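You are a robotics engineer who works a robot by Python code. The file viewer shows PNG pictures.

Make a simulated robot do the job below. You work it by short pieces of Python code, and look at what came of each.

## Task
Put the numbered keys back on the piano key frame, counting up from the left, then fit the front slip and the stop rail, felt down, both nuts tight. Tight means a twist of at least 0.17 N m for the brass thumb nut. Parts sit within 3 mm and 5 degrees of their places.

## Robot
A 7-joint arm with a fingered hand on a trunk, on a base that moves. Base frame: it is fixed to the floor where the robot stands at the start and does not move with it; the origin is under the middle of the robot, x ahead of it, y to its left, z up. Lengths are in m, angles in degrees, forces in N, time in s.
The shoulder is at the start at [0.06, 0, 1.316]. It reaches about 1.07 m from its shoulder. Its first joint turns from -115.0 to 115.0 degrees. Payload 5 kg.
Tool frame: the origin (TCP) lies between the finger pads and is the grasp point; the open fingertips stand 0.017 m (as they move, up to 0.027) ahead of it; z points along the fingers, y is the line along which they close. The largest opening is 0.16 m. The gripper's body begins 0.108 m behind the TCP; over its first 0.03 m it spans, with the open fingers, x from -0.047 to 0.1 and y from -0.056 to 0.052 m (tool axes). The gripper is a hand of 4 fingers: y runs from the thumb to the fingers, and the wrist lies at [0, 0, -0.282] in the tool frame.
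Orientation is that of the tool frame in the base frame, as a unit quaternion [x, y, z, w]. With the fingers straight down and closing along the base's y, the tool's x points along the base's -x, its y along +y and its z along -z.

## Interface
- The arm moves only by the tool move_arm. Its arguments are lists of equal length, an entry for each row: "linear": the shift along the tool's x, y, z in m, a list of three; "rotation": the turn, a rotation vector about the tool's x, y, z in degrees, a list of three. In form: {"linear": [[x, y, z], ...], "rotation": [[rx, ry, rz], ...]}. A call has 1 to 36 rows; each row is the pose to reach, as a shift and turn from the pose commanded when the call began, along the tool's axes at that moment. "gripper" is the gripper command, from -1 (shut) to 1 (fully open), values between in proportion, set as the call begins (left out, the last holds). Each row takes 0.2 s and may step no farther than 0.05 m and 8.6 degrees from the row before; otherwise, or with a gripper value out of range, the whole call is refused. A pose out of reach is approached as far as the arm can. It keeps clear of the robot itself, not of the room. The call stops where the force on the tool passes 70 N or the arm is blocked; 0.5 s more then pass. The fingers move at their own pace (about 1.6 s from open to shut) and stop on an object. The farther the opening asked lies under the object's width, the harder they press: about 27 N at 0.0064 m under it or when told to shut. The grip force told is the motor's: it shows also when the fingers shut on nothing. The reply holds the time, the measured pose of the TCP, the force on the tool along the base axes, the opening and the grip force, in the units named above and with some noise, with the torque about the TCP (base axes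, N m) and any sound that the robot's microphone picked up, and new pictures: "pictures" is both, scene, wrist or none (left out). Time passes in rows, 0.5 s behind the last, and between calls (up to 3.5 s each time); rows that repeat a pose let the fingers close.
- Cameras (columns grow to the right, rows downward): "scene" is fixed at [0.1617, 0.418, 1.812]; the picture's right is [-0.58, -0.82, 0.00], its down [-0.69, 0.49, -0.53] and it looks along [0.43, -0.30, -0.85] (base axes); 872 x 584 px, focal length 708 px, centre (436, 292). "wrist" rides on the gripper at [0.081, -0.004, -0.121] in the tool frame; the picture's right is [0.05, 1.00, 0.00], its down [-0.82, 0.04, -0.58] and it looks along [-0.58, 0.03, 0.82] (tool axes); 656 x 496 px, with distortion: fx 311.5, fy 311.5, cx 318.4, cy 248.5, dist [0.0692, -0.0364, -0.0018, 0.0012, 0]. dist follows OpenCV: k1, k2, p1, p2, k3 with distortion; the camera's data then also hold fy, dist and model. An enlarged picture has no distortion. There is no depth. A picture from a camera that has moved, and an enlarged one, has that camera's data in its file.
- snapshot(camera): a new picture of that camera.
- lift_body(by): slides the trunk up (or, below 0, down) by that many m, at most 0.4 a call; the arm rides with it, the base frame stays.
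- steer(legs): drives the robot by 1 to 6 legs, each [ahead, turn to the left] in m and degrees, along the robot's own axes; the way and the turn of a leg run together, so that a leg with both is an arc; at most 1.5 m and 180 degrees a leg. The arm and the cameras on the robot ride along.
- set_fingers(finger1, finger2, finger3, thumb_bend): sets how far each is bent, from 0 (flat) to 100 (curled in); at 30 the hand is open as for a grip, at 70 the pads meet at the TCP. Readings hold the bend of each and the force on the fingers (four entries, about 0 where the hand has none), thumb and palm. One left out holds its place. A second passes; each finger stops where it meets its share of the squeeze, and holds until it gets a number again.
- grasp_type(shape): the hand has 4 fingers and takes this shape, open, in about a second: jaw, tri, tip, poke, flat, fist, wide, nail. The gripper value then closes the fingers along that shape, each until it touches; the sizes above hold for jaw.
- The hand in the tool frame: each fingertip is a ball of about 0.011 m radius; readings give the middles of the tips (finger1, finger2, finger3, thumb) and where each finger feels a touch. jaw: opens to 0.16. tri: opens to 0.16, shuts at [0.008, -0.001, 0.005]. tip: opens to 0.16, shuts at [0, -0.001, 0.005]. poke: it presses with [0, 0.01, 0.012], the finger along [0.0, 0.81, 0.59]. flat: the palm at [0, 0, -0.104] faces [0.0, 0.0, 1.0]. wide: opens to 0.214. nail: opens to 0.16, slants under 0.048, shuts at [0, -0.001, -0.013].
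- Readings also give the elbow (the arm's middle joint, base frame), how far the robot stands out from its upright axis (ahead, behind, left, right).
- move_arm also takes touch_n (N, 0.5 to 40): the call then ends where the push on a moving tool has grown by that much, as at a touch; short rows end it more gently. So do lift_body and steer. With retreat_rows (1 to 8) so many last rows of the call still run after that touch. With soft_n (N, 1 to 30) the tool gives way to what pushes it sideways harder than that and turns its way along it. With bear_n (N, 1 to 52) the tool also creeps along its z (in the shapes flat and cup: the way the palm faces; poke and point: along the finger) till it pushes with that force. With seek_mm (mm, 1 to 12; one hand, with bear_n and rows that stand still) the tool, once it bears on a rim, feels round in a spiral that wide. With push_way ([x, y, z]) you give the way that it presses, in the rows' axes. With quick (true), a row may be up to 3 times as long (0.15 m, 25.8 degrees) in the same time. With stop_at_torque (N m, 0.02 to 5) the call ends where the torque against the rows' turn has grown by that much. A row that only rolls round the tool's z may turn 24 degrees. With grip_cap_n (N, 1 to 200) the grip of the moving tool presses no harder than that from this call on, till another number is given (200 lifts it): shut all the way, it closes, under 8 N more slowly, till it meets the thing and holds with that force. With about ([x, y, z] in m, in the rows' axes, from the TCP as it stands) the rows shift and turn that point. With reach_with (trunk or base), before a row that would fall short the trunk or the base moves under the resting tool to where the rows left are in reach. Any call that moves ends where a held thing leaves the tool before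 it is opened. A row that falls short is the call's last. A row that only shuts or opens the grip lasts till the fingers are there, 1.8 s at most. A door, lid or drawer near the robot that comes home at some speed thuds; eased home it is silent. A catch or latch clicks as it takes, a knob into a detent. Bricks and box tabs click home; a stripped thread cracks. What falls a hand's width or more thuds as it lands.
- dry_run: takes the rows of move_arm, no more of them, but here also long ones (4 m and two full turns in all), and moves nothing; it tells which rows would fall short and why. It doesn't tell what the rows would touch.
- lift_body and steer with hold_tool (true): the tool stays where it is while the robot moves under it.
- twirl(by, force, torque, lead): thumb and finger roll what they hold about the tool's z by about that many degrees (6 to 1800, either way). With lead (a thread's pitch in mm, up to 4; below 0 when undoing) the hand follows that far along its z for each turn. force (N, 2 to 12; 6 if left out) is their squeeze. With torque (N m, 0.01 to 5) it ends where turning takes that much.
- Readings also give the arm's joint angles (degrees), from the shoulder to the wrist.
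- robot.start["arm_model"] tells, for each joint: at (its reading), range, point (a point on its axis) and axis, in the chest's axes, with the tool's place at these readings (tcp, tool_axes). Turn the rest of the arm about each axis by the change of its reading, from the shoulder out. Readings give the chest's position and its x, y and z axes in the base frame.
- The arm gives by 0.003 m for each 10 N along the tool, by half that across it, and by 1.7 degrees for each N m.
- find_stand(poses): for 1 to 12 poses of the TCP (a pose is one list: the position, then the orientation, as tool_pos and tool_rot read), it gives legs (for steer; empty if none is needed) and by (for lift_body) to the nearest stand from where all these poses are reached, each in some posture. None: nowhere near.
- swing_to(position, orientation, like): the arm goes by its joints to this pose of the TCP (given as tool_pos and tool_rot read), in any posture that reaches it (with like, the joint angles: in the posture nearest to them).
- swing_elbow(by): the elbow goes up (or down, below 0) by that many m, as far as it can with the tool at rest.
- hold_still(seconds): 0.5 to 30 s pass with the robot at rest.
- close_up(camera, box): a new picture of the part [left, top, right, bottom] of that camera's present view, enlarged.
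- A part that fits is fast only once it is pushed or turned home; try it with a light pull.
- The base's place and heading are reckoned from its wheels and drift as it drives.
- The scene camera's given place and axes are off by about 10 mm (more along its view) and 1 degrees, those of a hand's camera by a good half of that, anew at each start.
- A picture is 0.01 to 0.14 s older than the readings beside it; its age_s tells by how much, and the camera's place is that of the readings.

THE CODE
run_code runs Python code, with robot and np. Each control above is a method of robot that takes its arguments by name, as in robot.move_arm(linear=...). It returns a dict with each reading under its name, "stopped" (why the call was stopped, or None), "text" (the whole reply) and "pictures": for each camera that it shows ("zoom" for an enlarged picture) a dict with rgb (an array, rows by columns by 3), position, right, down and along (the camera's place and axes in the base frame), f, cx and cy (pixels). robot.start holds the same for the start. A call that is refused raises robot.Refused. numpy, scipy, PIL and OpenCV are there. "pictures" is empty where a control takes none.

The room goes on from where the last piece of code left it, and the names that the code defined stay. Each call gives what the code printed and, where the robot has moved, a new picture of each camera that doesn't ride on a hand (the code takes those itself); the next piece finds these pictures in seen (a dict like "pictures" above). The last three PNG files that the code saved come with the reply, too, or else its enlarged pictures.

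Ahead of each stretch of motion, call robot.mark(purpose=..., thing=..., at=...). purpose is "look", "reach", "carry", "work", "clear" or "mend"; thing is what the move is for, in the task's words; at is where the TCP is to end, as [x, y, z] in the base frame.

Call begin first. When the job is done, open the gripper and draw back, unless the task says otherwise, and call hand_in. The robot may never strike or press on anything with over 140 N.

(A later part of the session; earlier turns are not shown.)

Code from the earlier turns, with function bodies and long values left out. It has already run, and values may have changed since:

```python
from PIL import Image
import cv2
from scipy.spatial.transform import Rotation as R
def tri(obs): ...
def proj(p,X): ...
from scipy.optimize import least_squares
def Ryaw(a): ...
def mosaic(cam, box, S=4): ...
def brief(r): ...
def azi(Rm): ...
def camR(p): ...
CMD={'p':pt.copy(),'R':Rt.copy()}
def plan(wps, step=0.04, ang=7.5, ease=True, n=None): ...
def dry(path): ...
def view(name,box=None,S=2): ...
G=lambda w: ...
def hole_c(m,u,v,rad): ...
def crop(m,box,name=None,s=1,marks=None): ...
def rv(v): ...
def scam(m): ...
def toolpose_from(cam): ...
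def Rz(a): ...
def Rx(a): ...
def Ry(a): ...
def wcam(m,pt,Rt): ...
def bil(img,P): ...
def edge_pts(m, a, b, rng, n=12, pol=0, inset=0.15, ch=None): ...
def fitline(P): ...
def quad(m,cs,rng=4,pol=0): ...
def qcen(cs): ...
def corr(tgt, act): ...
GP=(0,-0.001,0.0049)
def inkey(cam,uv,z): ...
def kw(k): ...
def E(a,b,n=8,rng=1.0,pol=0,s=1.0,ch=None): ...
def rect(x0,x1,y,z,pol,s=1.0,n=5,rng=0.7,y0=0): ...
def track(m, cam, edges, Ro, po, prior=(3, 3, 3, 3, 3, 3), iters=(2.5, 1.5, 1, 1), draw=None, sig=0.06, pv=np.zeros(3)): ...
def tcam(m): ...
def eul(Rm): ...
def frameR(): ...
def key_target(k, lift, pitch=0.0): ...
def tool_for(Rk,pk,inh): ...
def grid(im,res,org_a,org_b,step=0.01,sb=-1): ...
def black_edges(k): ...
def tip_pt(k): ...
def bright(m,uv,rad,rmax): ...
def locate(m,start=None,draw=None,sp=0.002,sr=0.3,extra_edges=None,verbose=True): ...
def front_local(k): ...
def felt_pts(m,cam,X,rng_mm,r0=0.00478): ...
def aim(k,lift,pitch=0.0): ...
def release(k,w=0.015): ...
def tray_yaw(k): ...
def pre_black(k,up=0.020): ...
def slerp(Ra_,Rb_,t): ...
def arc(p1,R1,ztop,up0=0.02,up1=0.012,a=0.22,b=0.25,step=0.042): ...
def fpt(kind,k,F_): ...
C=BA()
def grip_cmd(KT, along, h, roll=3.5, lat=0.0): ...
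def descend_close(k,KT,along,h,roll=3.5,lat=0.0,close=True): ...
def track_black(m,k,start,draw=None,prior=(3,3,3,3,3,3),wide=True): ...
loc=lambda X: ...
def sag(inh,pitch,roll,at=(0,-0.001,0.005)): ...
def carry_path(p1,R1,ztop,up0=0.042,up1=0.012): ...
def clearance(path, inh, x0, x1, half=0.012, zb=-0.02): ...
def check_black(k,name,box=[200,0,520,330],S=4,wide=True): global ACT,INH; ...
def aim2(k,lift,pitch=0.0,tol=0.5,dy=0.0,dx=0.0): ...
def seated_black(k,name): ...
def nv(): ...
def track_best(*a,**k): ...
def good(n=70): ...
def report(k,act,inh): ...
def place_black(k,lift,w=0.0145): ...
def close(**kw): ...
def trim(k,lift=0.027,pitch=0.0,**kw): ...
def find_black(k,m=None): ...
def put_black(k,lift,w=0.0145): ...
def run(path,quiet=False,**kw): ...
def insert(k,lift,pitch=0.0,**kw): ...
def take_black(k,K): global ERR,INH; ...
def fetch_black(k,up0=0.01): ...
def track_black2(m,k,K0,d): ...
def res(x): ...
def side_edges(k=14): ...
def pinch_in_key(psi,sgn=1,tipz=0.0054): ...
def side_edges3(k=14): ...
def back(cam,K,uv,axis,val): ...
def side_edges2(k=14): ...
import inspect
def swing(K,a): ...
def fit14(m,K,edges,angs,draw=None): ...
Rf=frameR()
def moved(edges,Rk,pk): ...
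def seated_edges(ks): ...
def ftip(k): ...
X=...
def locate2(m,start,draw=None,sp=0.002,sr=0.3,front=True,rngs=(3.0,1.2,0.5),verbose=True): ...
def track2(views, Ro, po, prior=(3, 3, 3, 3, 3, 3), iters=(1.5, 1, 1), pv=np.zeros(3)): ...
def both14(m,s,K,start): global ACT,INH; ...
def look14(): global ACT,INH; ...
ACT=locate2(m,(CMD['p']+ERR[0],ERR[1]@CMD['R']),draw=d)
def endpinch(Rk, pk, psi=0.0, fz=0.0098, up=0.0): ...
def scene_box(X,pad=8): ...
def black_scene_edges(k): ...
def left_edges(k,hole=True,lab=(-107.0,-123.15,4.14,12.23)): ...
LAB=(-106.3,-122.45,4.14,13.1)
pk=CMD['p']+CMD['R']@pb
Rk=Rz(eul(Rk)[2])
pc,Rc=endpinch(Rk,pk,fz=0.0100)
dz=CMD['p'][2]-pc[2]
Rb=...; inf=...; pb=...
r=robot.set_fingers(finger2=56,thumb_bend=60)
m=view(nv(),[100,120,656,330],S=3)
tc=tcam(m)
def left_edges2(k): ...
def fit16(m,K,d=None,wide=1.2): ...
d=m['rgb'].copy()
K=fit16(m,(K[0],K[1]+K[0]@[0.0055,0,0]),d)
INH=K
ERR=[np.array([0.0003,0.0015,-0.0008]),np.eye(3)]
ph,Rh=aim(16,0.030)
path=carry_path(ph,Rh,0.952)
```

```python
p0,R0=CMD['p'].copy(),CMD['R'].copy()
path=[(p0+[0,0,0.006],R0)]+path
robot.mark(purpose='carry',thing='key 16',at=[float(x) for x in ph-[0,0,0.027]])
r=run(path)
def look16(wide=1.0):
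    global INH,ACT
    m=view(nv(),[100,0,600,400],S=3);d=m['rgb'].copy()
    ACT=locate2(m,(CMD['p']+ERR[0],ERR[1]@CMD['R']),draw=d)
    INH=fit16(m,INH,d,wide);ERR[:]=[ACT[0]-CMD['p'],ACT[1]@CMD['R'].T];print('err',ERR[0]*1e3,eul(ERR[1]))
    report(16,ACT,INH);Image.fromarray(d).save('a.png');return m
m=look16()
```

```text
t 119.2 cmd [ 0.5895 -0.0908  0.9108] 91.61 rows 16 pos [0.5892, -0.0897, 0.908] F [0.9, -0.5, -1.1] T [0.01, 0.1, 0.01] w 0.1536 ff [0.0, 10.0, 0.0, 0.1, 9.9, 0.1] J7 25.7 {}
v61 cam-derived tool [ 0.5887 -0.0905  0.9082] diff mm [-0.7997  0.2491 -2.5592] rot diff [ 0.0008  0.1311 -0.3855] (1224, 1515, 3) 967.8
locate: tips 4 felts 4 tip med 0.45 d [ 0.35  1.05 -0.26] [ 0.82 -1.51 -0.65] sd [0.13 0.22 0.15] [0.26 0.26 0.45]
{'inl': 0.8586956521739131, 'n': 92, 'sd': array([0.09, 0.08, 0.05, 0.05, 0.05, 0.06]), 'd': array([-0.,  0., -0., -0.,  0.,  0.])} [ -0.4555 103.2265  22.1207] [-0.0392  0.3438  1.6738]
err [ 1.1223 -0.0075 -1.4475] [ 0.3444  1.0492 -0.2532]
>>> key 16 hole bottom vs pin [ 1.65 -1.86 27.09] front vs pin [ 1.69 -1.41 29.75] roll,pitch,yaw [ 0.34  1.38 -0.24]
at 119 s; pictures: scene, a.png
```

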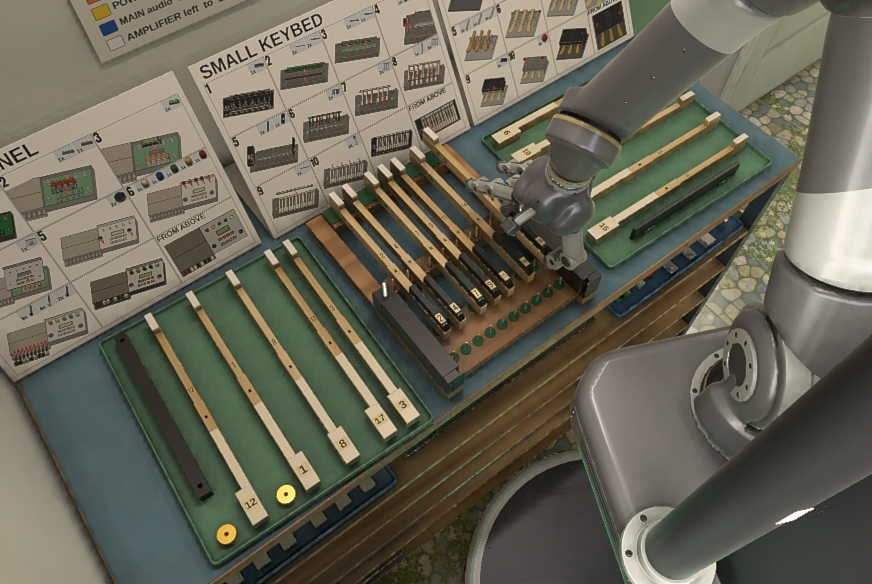

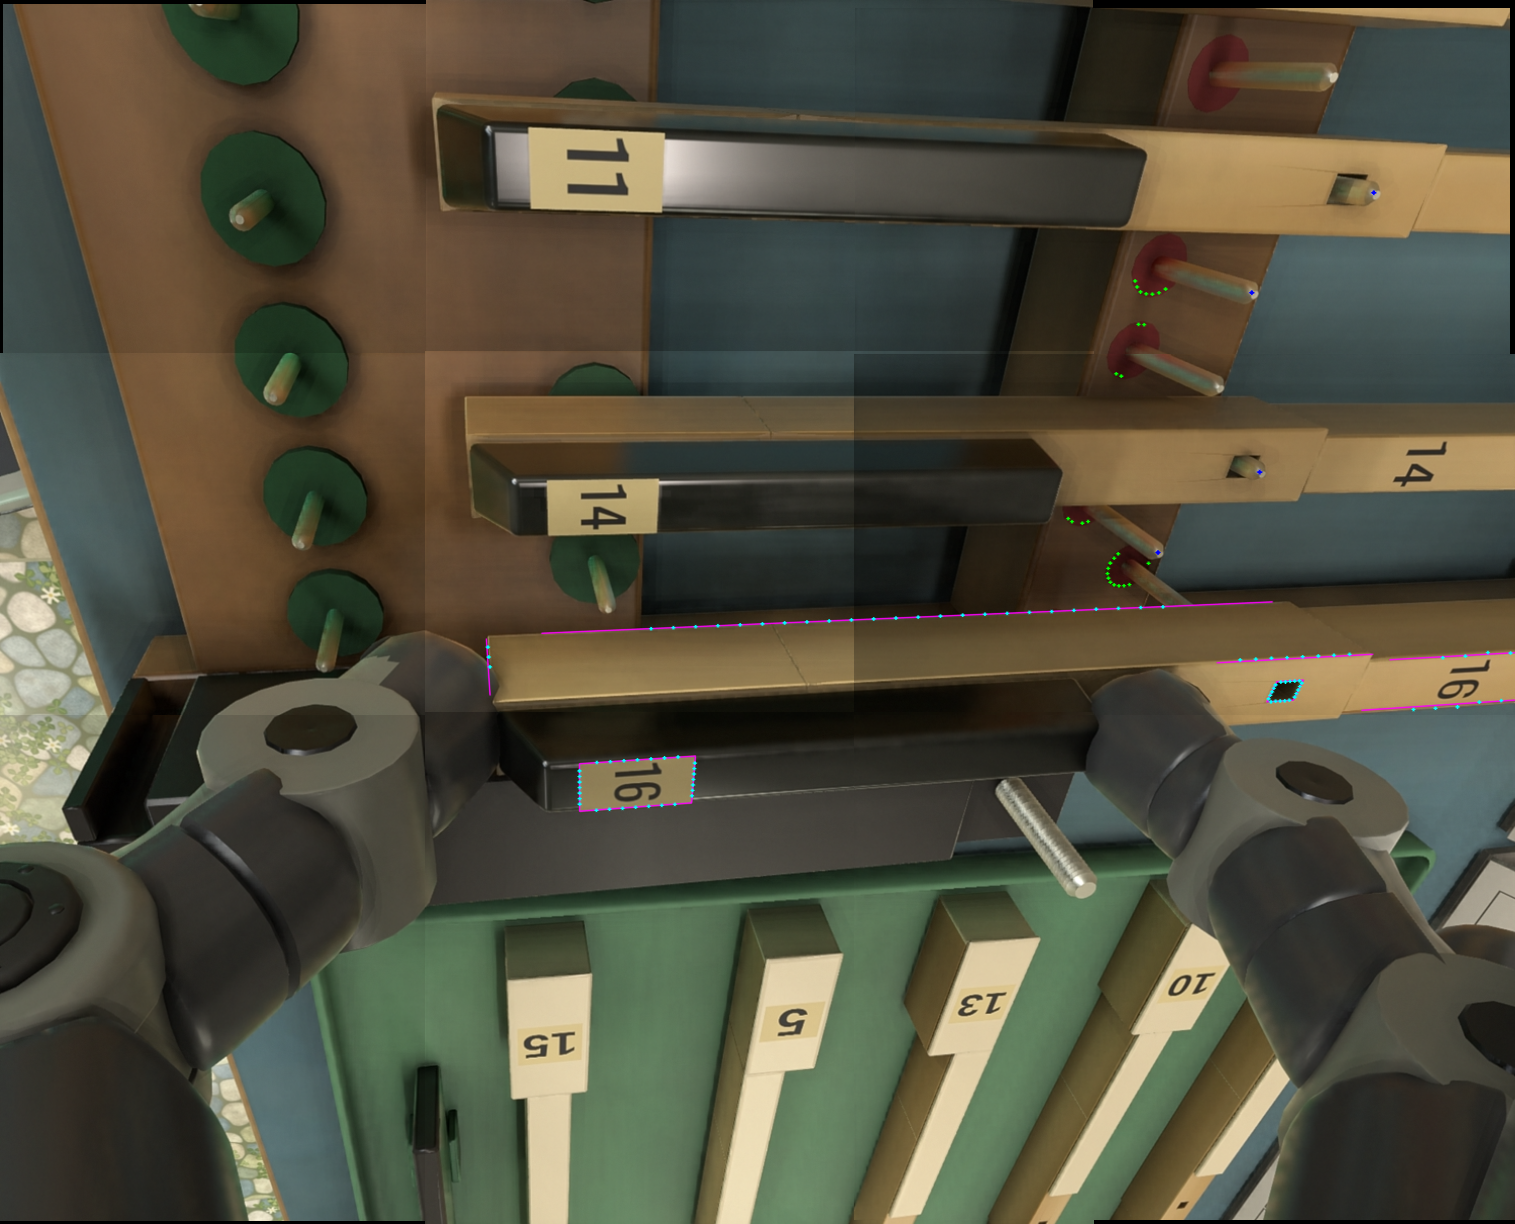

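```python
SEATED=[2,4,7,9,11,14]
def bright2(m,uv,rad,rmax):
    u0,v0=int(round(uv[0])),int(round(uv[1]));R_=int(rad+2*rmax)
    if u0-R_<0 or v0-R_<0 or u0+R_>=m['rgb'].shape[1] or v0+R_>=m['rgb'].shape[0]: return None
    g=m['rgb'][v0-R_:v0+R_+1,u0-R_:u0+R_+1,2].astype(np.float32)
    s1=max(0.8,rmax*0.33);dg=cv2.GaussianBlur(g,(0,0),s1)-cv2.GaussianBlur(g,(0,0),s1*2.2)
    yy,xx=np.mgrid[:g.shape[0],:g.shape[1]];dg[np.hypot(xx+u0-R_-uv[0],yy+v0-R_-uv[1])>rad+1.5]=-99
    i,j=np.unravel_index(dg.argmax(),dg.shape)
    nb=dg[i-1:i+2,j-1:j+2]
    if dg[i,j]<13 or nb.shape!=(3,3) or nb.min()<-50: return None
    hx=nb[1,0]-2*nb[1,1]+nb[1,2];hy=nb[0,1]-2*nb[1,1]+nb[2,1];hxy=(nb[0,0]+nb[2,2]-nb[0,2]-nb[2,0])/4
    if hx*hy-hxy**2<0.12*(hx+hy)**2: return None
    return np.array([j+0.5*(nb[1,0]-nb[1,2])/hx+u0-R_,i+0.5*(nb[0,1]-nb[2,1])/hy+v0-R_])
def green_pts(m,cam,X,rng_mm,r0=0.009):
    if 'redm' not in m:
        f=cv2.GaussianBlur(m['rgb'].astype(np.float32),(0,0),0.8);m['redm']=np.log((f[...,0]+6)/(f[...,1]+6))
    out=[];s=np.arange(-rng_mm-0.6,rng_mm+0.61,0.06)*1e-3;v=cam['position']-X;v/=np.linalg.norm(v)
    for a in np.linspace(0,2*np.pi,20,endpoint=False)+0.13:
        d=np.array([np.cos(a),np.sin(a),0])
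        if d@v>0.03: continue
        P=X+(r0+s)[:,None]*d-cam['position'];z=P@cam['along']
        if z.min()<0.02: continue
        U=np.c_[cam['cx']+cam['f']*(P@cam['right'])/z,cam['cy']+cam['f']*(P@cam['down'])/z]
        if U.min()<8 or U[:,0].max()>m['rgb'].shape[1]-9 or U[:,1].max()>m['rgb'].shape[0]-9: continue
        pr=bil(m['redm'],U[None])[0];ins=pr<0.12
        idx=[i for i in range(8,len(s)-9) if ins[i-8:i+1].all() and not ins[i+1:i+9].any()]
        if len(idx)==1 and pr[idx[0]-8]<-0.2 and pr[idx[0]+8]>0.33:
            i=idx[0];t=(pr[i]-0.12)/(pr[i]-pr[i+1]);out.append(U[i]+t*(U[i+1]-U[i]))
    return out
def locate3(m,start,draw=None,sp=0.002,sr=0.25,rngs=(3.0,1.2,0.6),verbose=True,extra=None):
    pt0,Rt0=start;x=np.zeros(6)
    pose=lambda x:(pt0+x[3:],rv(x[:3])@Rt0)
    for rng in rngs:
        cam=wcam(m,*pose(x));tips=[];fel=[];lin=[]
        for k in range(1,18):
            for X in ([tip_pt(k)] if k in SEATED else [tip_pt(k),ftip(k)]):
                z=(X-cam['position'])@cam['along']
                if z<0.03: continue
                ppm=cam['f']/z*1e-3
                q=bright2(m,proj(cam,X),rng*ppm,1.3*ppm)
                if q is not None: tips.append((X,q,ppm))
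            if k not in SEATED:
                X=fpt('red',k,C['F']);P=felt_pts(m,cam,X,rng)
                if len(P)>=4: fel.append((X,np.array(P),0.00465))
            X=fpt('grn',k,C['F']);P=green_pts(m,cam,X,rng)
            if len(P)>=3: fel.append((X,np.array(P),RG))
        for a,b,n,rg,pol,s,ch in (extra or []):
            za=(a-cam['position'])@cam['along'];zb_=(b-cam['position'])@cam['along']
            if min(za,zb_)<0.03: continue
            ppm=cam['f']/((za+zb_)/2)*1e-3
            P=edge_pts(m,proj(cam,a),proj(cam,b),max(2,min(rng,rg*2)*ppm),n=n,pol=pol,ch=ch)
            if len(P): lin.append((a,b,P,s*max(0.06*ppm,0.4)))
        def res(x):
            cam=wcam(m,*pose(x));e=[x[:3]/np.radians(sr),x[3:]/sp]
            for X,q,ppm in tips: e.append((proj(cam,X)-q)/max(0.08*ppm,0.5))
            Rc=camR(cam)
            for X,P,r0 in fel:
                D=np.c_[(P[:,0]-cam['cx'])/cam['f'],(P[:,1]-cam['cy'])/cam['f'],np.ones(len(P))]@Rc.T
                Q=cam['position']+D*((X[2]-cam['position'][2])/D[:,2])[:,None]
                e.append((np.linalg.norm((Q-X)[:,:2],axis=1)-r0)/0.00025)
            for a,b,P,s in lin:
                ua,ub=proj(cam,a),proj(cam,b);d=(ub-ua)/np.linalg.norm(ub-ua);e.append((P-ua)@np.array([-d[1],d[0]])/s)
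            return np.concatenate(e)
        sol=least_squares(res,x,x_scale=1e-3,loss='soft_l1' if rng>2 else 'cauchy',f_scale=1.5);x=sol.x
    sd=np.sqrt(np.diag(np.linalg.inv(sol.jac.T@sol.jac)));nt=2*len(tips);nf=sum(len(q[1]) for q in fel)
    m['loc']=dict(tips=len(tips),tipmed=float(np.median(np.abs(sol.fun[6:6+nt]))) if tips else 9,sd=sd)
    if verbose: print('locate: tips',len(tips),'med %.2f'%m['loc']['tipmed'],'felts',len(fel),'mean,sd',np.round([np.mean(sol.fun[6+nt:6+nt+nf]),np.std(sol.fun[6+nt:6+nt+nf])],2) if nf else None,'d',np.degrees(x[:3]).round(2),(x[3:]*1e3).round(2),'sd',np.degrees(sd[:3]).round(2),(sd[3:]*1e3).round(2))
    if draw is not None:
        for X,q,_ in tips: cv2.circle(draw,tuple((q*16).astype(int)),30,(0,0,255),-1,cv2.LINE_AA,4)
        for P in [q[1] for q in fel]+[q[2] for q in lin]:
            for p in P: cv2.circle(draw,tuple((p*16).astype(int)),20,(0,255,0),-1,cv2.LINE_AA,4)
    return pose(x)
RG=0.0089
d=m['rgb'].copy();ACT=locate3(m,(CMD['p']+[0,0.0005,-0.002],CMD['R']),draw=d);report(16,ACT,INH)
Image.fromarray(d[:760]).save('a.png')
s=mosaic('scene',[400,115,570,285],S=6);ds=s['rgb'].copy()
e=black_scene_edges(16);e[4:8]=rect(*LAB,0,1.5,rng=0.8)
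Rk,pk,inf=track2([(m,wcam(m,*ACT),left_edges2(16),0.1,None),(s,scam(s),e,0.1,ds)],ACT[1]@INH[0],ACT[0]+ACT[1]@INH[1],iters=(2.5,1.5,1.2));print(inf)
report(16,(np.zeros(3),np.eye(3)),(Rk,pk));Image.fromarray(ds).save('b.png')
```

```text
locate: tips 11 med 0.85 felts 3 mean,sd [-0.53  0.63] d [ 0.04  0.46 -0.44] [ 0.91 -0.01 -0.71] sd [0.1  0.12 0.04] [0.12 0.1  0.14]
>>> key 16 hole bottom vs pin [ 1.72 -1.85 26.9 ] front vs pin [ 1.73 -1.03 28.44] roll,pitch,yaw [ 0.01  0.8  -0.43]
{'inl': 0.7453416149068323, 'n': 161, 'per': [(77, 90), (43, 71)], 'sd': array([0.16, 0.15, 0.1 , 0.15, 0.1 , 0.14]), 'd': array([-0.6 ,  0.44, -0.24, -0.38,  0.36,  0.31])}
>>> key 16 hole bottom vs pin [ 1.19 -1.7  27.22] front vs pin [ 1.22 -0.41 29.6 ] roll,pitch,yaw [-0.6   1.24 -0.67]
at 119 s; pictures: a.png, b.png
```

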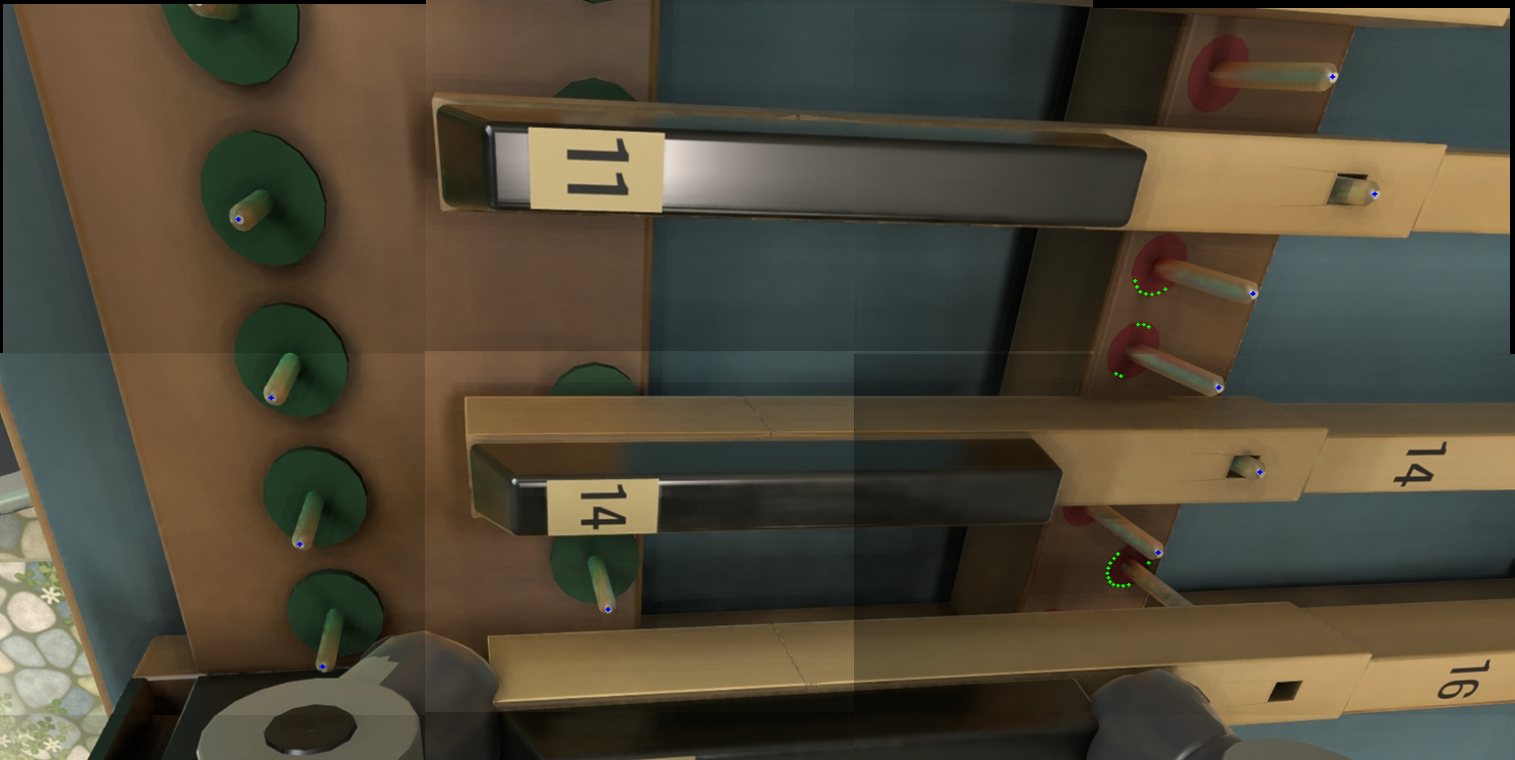

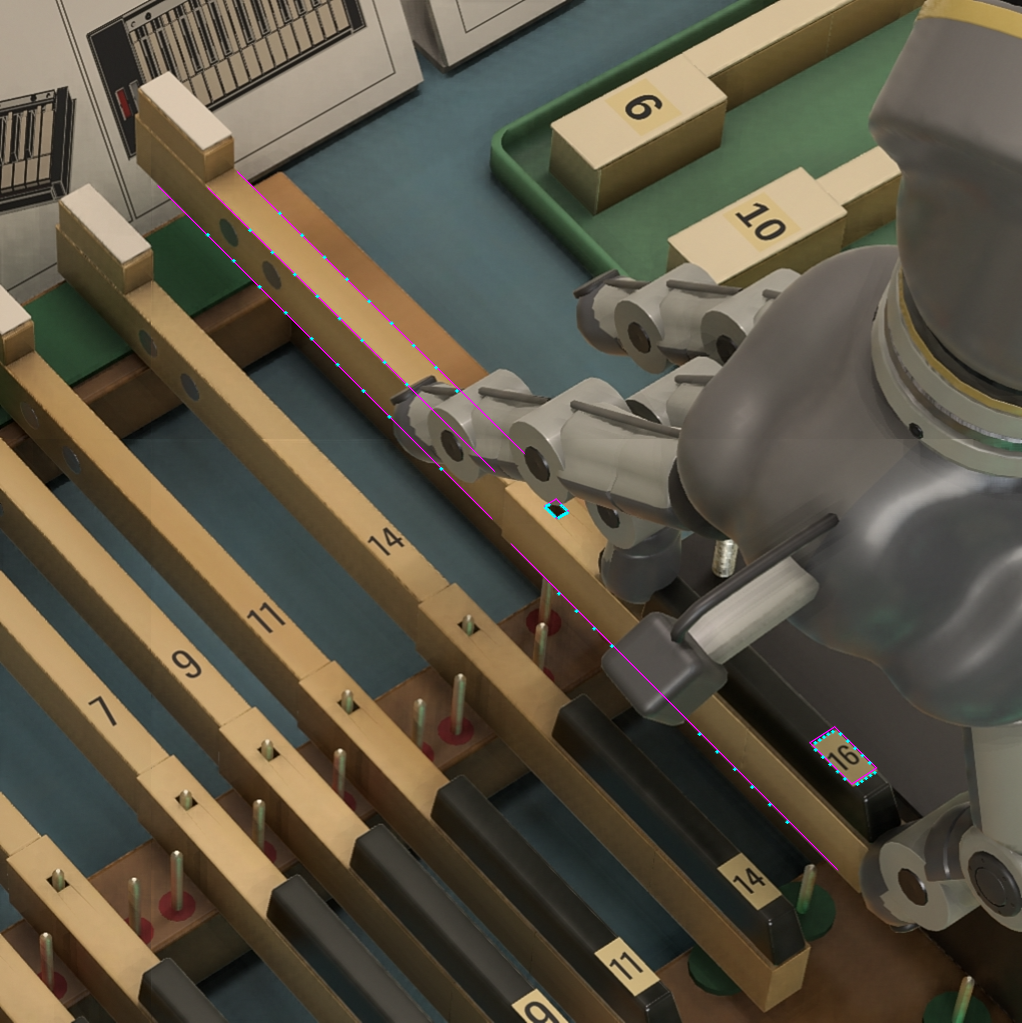

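```python
wc=wcam(m,*ACT);sc_=scam(s)
def hole_uv(mm,cam,Rk,pk,rng):
    cs=quad(mm,np.array([proj(cam,Rk@np.array(q)*1e-3+pk) for q in((2.58,2.02,0),(2.58,-2.02,0),(-2.61,-2.02,0),(-2.61,2.02,0))]),rng=rng,pol=-1);return qcen(cs)
uw=hole_uv(m,wc,ACT[1]@INH[0],ACT[0]+ACT[1]@INH[1],4);us=hole_c(s,557,510,14)
print(uw,us)
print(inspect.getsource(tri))
X=tri([(wc,*uw),(sc_,*us)]);print(X)
Xh=X[0] if isinstance(X,tuple) else X
print(Rf.T@(Xh-fpt('red',16,C['F']))*1e3, proj(wc,Xh)-uw,proj(sc_,Xh)-us)
print('wrist only',Rf.T@(ACT[0]+ACT[1]@INH[1]-fpt('red',16,C['F']))*1e3)
for k in (11,12,13,14,15,17):
    for X in (tip_pt(k),ftip(k)):
        u=proj(sc_,X);q=bright2(s,u,4,4.5)
        if q is not None: print(k,(q-u).round(2))
X=fpt('grn',13,C['F']);print([bil(m['redm'],np.array([[proj(wc,X+[-r_,0,0])]]))[0].round(2) for r_ in (0.007,0.008,0.0085,0.009,0.0095,0.01,0.011)])
```

```text
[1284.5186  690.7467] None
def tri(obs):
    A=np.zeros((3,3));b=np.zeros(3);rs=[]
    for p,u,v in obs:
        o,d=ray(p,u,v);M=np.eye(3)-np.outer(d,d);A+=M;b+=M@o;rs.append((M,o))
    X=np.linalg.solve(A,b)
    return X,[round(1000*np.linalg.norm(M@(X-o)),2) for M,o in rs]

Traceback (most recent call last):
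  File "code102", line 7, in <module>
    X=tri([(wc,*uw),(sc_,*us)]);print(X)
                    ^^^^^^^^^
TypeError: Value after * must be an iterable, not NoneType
at 119 s; pictures: none, as the robot has not moved
```

```python
cs=np.array([proj(sc_,Rk@np.array(q)*1e-3+pk) for q in((2.58,2.02,0),(2.58,-2.02,0),(-2.61,-2.02,0),(-2.61,2.02,0))])
g=s['rgb'][500:520,545:570,0].astype(float);wt=np.clip((150-g)/100,0,1);wt[:2]=0;yy,xx=np.mgrid[500:520,545:570];us=np.array([(wt*xx).sum(),(wt*yy).sum()])/wt.sum();print(us,cs.mean(0))
Xh,e=tri([(wc,*uw),(sc_,*us)]);print(e,Rf.T@(Xh-fpt('red',16,C['F']))*1e3)
print('wrist only',Rf.T@(ACT[0]+ACT[1]@INH[1]-fpt('red',16,C['F']))*1e3)
for k in (7,8,9,10,11,12,13,14,15,17):
    for X in (tip_pt(k),ftip(k)):
        u=proj(sc_,X);q=bright2(s,u,4,4.5)
        if q is not None: print(k,(q-u).round(2))
X=fpt('grn',13,C['F']);print([bil(m['redm'],np.array([[proj(wc,X+[-r_,0,0])]]))[0].round(2) for r_ in (0.007,0.008,0.0085,0.009,0.0095,0.01,0.011)])
crop(s,[520,480,600,540],'a.png',s=10,marks=[us,cs.mean(0)]);
```

```text
[556.3714 509.2786] [555.9802 508.033 ]
[np.float64(0.12), np.float64(0.12)] [ 0.781  -1.0133 47.9718]
wrist only [ 2.0007 -1.8574 46.8931]
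7 [-0.08  0.11]
8 [-0.04  0.04]
9 [-0.04  0.38]
10 [-0.15  0.07]
11 [-0.11  0.31]
12 [-0.13  0.38]
13 [-0.2   0.28]
14 [-0.16  1.06]
15 [-0.22  0.32]
17 [-0.61  1.08]
[array([-0.48], dtype=float32), array([-0.5], dtype=float32), array([-0.5], dtype=float32), array([-0.28], dtype=float32), array([0.19], dtype=float32), array([0.25], dtype=float32), array([0.26], dtype=float32)]
at 119 s; pictures: a.png
```

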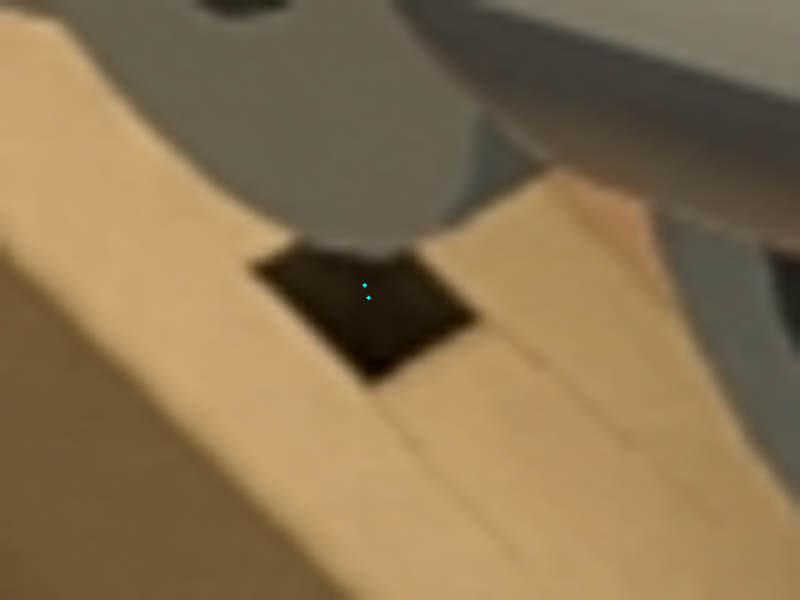

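```python
src=inspect.getsource(green_pts).replace('pr<0.12','pr<-0.12').replace('pr[idx[0]-8]<-0.2 and pr[idx[0]+8]>0.33','pr[idx[0]-8]<-0.3 and pr[idx[0]+8]>0.12').replace('(pr[i]-0.12)','(pr[i]+0.12)');exec(src);RG=0.0091
Rk2=Rf@R.from_euler('xyz',[-0.2,1.0,-0.5],degrees=True).as_matrix();pk2=fpt('red',16,C['F'])+Rf@np.array([1.2,-1.35,47.6])*1e-3
INH=(ACT[1].T@Rk2,ACT[1].T@(pk2-ACT[0]));ERR[:]=[ACT[0]-CMD['p'],ACT[1]@CMD['R'].T];report(16,ACT,INH)
r=insert(16,0.004,tol=0.4)
def look16(wide=1.0):
    m=view(nv(),[100,0,600,400],S=3);d=m['rgb'].copy()
    A=locate3(m,(CMD['p']+ERR[0],ERR[1]@CMD['R']),draw=d)
    K=fit16(m,INH,d,wide);report(16,A,K);Image.fromarray(d).save('a.png');return m,A,K
m,ACT,K=look16()
```

```text
>>> key 16 hole bottom vs pin [ 0.85 -1.42 27.6 ] front vs pin [ 0.87 -0.45 29.53] roll,pitch,yaw [-0.2  1.  -0.5]
t 120.8 cmd [ 0.5883 -0.0903  0.8861] 92.1 rows 5 pos [0.5883, -0.0887, 0.8834] F [0.1, 0.2, -0.5] T [0.0, 0.11, 0.0] w 0.1536 ff [0.1, 10.0, 0.0, 0.0, 10.0, 0.1] J7 33.4 {}
v62 cam-derived tool [ 0.5874 -0.0898  0.8823] diff mm [-0.8933  0.5243 -3.7599] rot diff [ 0.0786  0.2056 -0.3755] (1224, 1515, 3) 967.8
locate: tips 8 med 0.51 felts 6 mean,sd [-0.16  0.78] d [ 0.27 -0.4   0.06] [-0.22  0.78  0.19] sd [0.12 0.13 0.04] [0.12 0.06 0.15]
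{'inl': 0.9354838709677419, 'n': 93, 'sd': array([0.09, 0.09, 0.06, 0.06, 0.05, 0.06]), 'd': array([ 0.01, -0.02,  0.01,  0.01, -0.01, -0.01])} [ -0.6629 103.2044  22.0655] [-0.5691 -0.2181  2.0246]
>>> key 16 hole bottom vs pin [0.74 0.17 4.3 ] front vs pin [0.74 0.19 3.97] roll,pitch,yaw [-0.26 -0.17 -0.01]
at 121 s; pictures: scene, a.png
```

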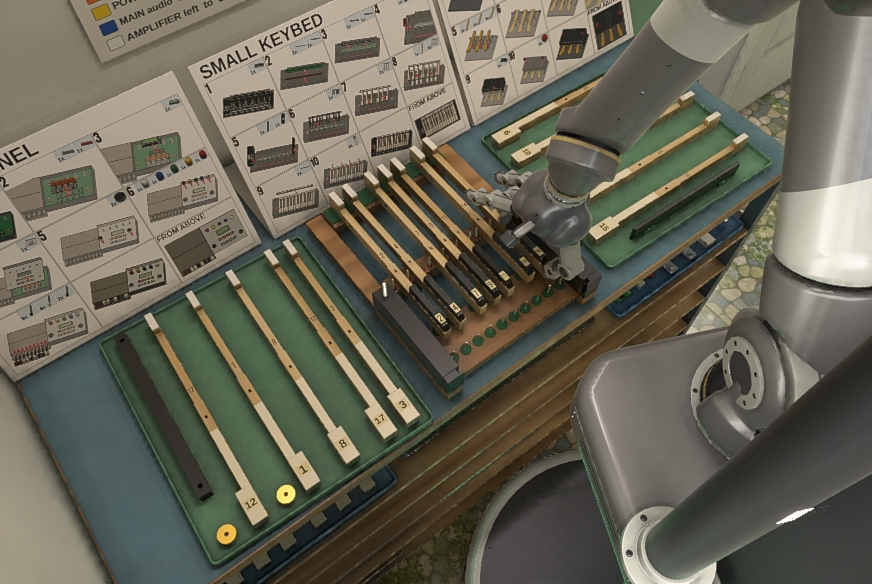

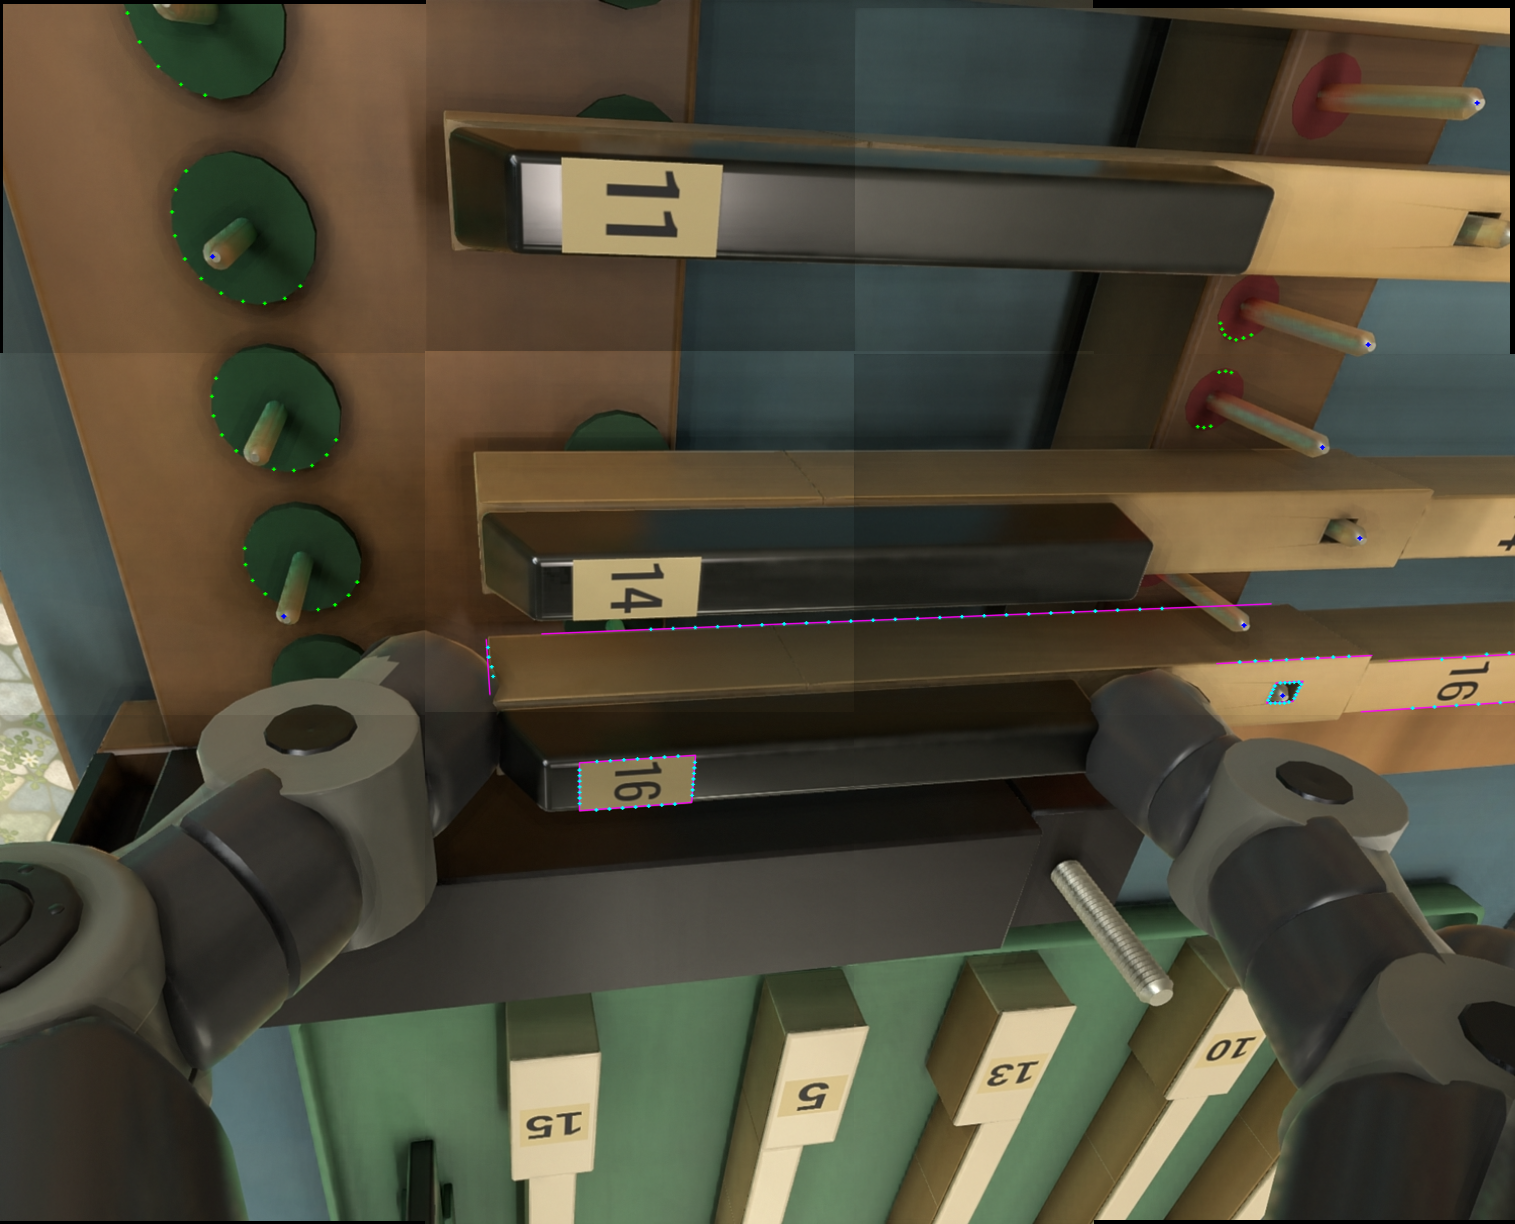

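```python
print(r['bend']);b=r['bend']
ERR[:]=[ACT[0]-CMD['p'],ACT[1]@CMD['R'].T]
robot.mark(purpose='clear',thing='key 16',at=[float(x) for x in CMD['p']+[0,0,0.06]])
r=robot.set_fingers(finger2=b[1]-2,thumb_bend=b[3]-2);brief(r)
Rk,pk=key_target(16,0);INH=(ACT[1].T@Rk,ACT[1].T@(pk-ACT[0]))
m,ACT,K=look16()
```

```text
[0.0, 40.0, 0.0, 57.0]
t 121.8 stop None pos [0.5884, -0.0884, 0.8835] rot [0.69, 0.719, 0.061, 0.061] F [0.5, 0.2, 0.5] T [0.01, -0.05, 0.03] w 0.1576 gf 0.0
  J [4.8, 25.4, 21.9, 139.3, -50.6, 12.1, 33.0] chest [0.1443, -0.0269, 1.1876] ff [0.0, 0.1, 0.1, 0.0, 0.1, 0.1] tips [[0.0297, 0.126, -0.0159], [0.0, 0.0748, 0.0065], [-0.0297, 0.1265, -0.0164], [0.0003, -0.0431, 0.0045]] {'mean force': [-0.07, 0.25, -0.21]}
v63 cam-derived tool [ 0.5886 -0.0892  0.8824] diff mm [ 0.3485  1.1543 -3.6821] rot diff [0.0692 0.0657 0.1571] (1224, 1515, 3) 967.8
locate: tips 7 med 0.66 felts 5 mean,sd [-0.    0.71] d [-0.05 -0.16  0.48] [-0.01  0.31  0.03] sd [0.12 0.14 0.05] [0.12 0.06 0.14]
{'inl': 0.8279569892473119, 'n': 93, 'sd': array([0.13, 0.07, 0.05, 0.04, 0.04, 0.05]), 'd': array([ 0.01,  0.  , -0.  , -0.  ,  0.  ,  0.  ])} [ -2.0908 102.4869  26.1284] [ 0.304  -0.2462  1.5304]
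>>> key 16 hole bottom vs pin [0.83 0.22 0.49] front vs pin [ 0.83  0.26 -0.18] roll,pitch,yaw [ 0.56 -0.35 -0.02]
at 122 s; pictures: scene, a.png
```

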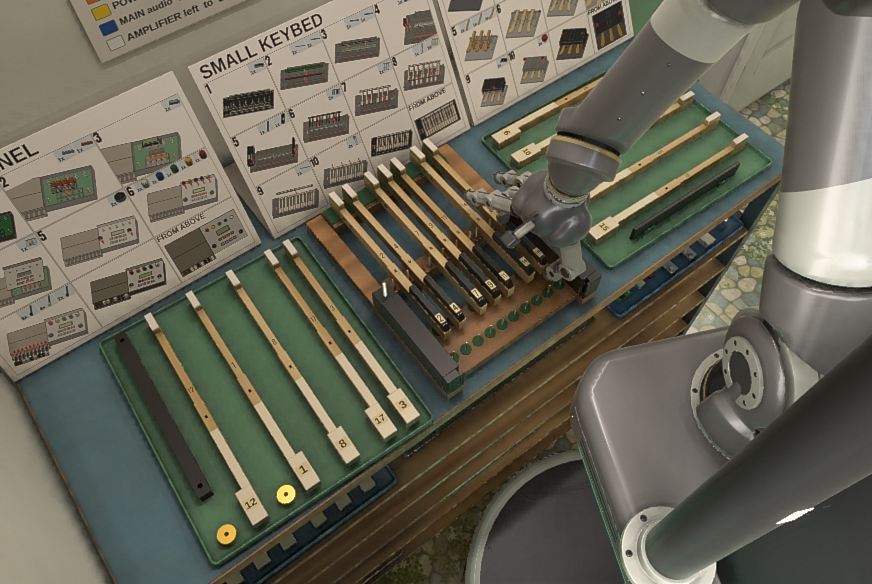

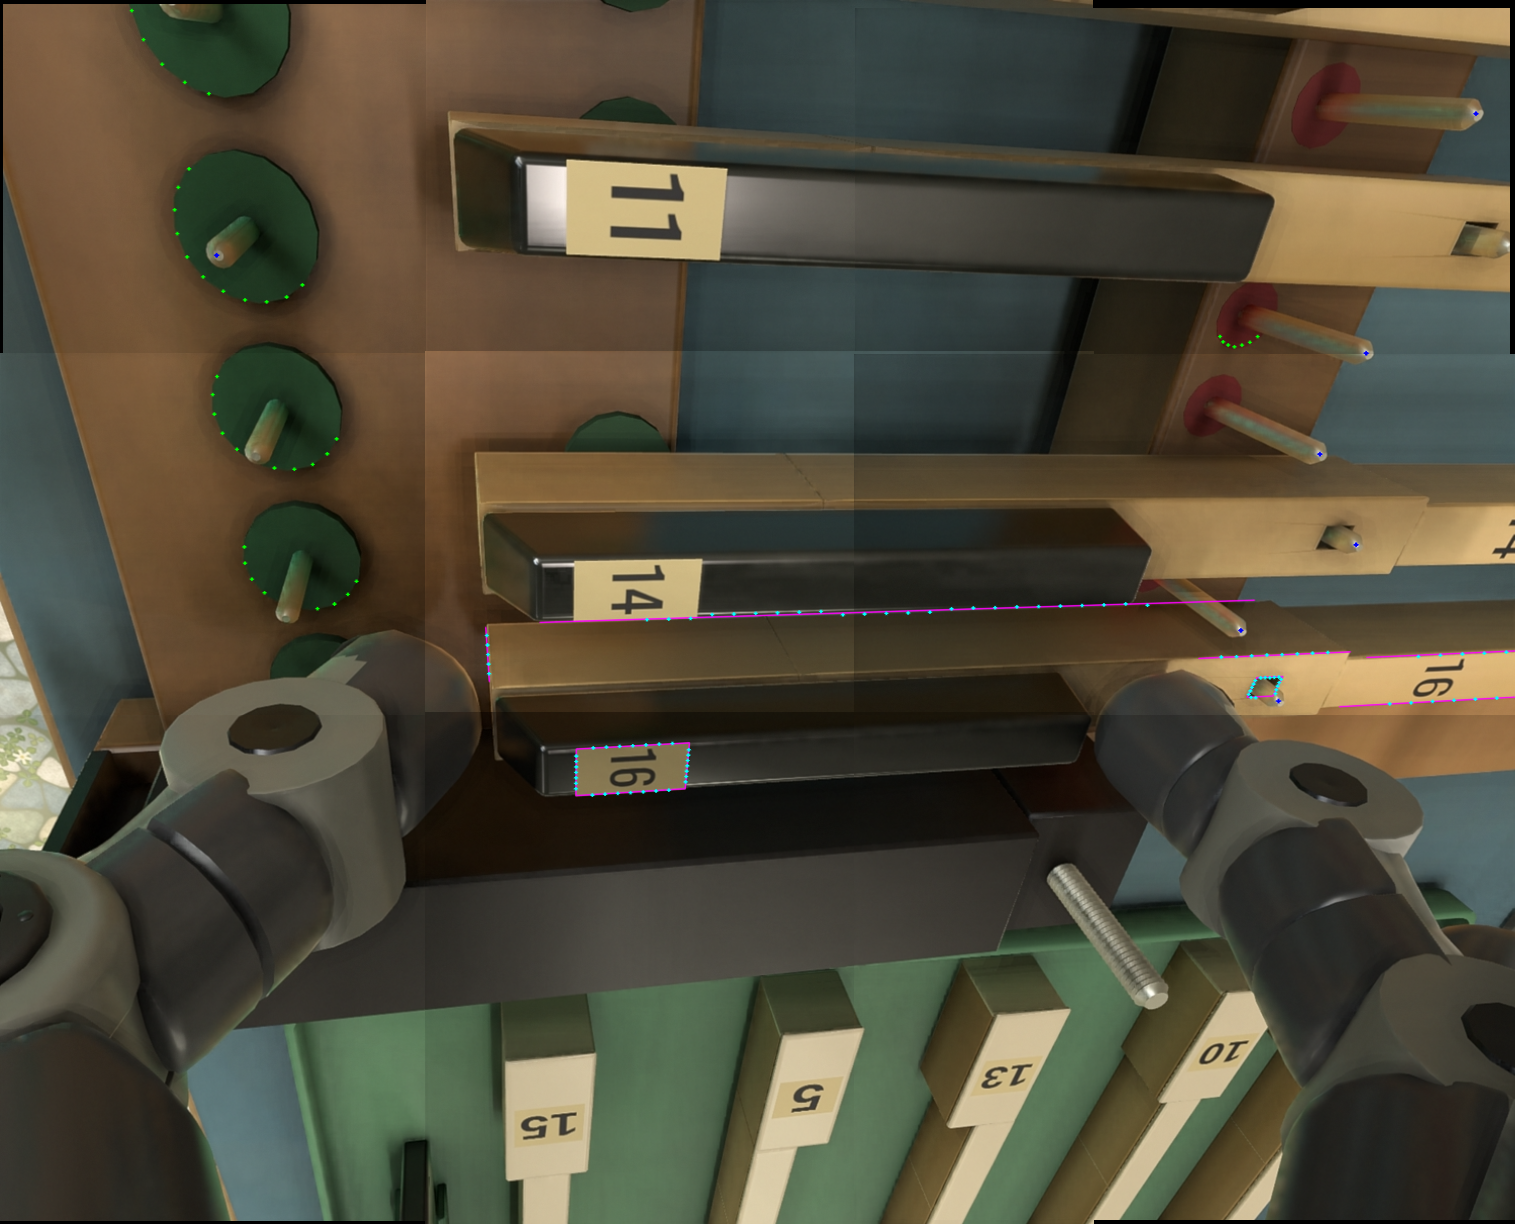

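```python
SEATED.append(16)
def grip_A(hole,yaw,along=0.068,depth=0.005,roll=3.5,lat=0.0):
    Rk=Rz(yaw);Rt=Rk@Rz(180)@Rx(-roll)@Ryaw(0)
    return hole+Rk@np.array([along,lat,-depth])-Rt@GP,Rt
p1,R1=grip_A(C['X'][('hole',5)],tray_yaw(5));p1=p1+[0,0,0.024];print(p1,azi(R1))
p0,R0=CMD['p'].copy(),CMD['R'].copy()
path1=plan([(p0+[0,0,0.035],R0),(p0+[0.004,-0.02,0.066],slerp(R0,R1,0.4))],step=0.035)
robot.mark(purpose='reach',thing='key 5',at=[float(x) for x in p1-[0,0,0.024]])
run(path1)
r=robot.grasp_type(shape='jaw');print(r['fingertips'])
p0,R0=CMD['p'].copy(),CMD['R'].copy();dd=p1-p0;dd[2]=0
path=plan([(p0+dd*0.3,slerp(R0,R1,0.5)),(np.r_[(p0+dd*0.8)[:2],0.915],R1),(p1+[0,0,0.012],R1),(p1,R1)],step=0.042);dry(path)
r=run(path,gripper=G(0.0175),grip_cap_n=20);brief(r)
m=view(nv(),[200,0,460,400],S=4);Image.fromarray(m['rgb']).save('a.png')
```

```text
[ 0.6408 -0.449   0.8691] 89.7
t 123.1 cmd [ 0.5923 -0.1103  0.9521] 91.15 rows 4 pos [0.5936, -0.109, 0.95] F [-0.3, 0.0, -0.1] T [-0.05, 0.05, -0.02] w 0.158 ff [0.0, 0.1, 0.1, 0.0, 0.0, 0.1] J7 7.9 {}
[[0.0293, 0.0921, 0.0059], [0.0005, 0.0906, 0.0069], [-0.0298, 0.0916, 0.0064], [-0.0001, -0.0879, 0.0057]]
11 every row is in reach
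fingertips at the last pose, as now bent (base frame): [[0.734, -0.418, 0.866], [0.733, -0.448, 0.864], [0.734, -0.478, 0.865], [0.554, -0.447, 0.854]]
t 126.7 cmd [ 0.6408 -0.449   0.8691] 89.7 rows 11 pos [0.641, -0.4463, 0.8656] F [0.6, 0.6, 0.1] T [-0.03, 0.0, -0.01] w 0.0242 ff [0.0, 0.1, 0.0, 0.1, 0.0, 0.0] J7 -32.3 {}
t 126.7 stop None pos [0.641, -0.4463, 0.8656] rot [0.708, 0.705, 0.022, 0.02] F [0.6, 0.6, 0.1] T [-0.03, 0.0, -0.01] w 0.0242 gf 0.1
  J [42.7, 50.3, 30.5, 95.3, -44.6, 47.5, -32.3] chest [0.1443, -0.0268, 1.188] ff [0.0, 0.1, 0.0, 0.1, 0.0, 0.0] tips [[0.0304, 0.0182, 0.006], [-0.0001, 0.0177, 0.0057], [-0.0306, 0.0178, 0.0065], [0.0006, -0.0276, 0.0044]] {"joints allow a turn about the tool's z of": [290.0, -150.0]}
v64 cam-derived tool [ 0.6394 -0.446   0.8659] diff mm [-1.3737  2.9639 -3.2015] rot diff [0.0636 0.0316 0.155 ] (1609, 1050, 3) 1272.7
at 127 s; pictures: scene, a.png
```

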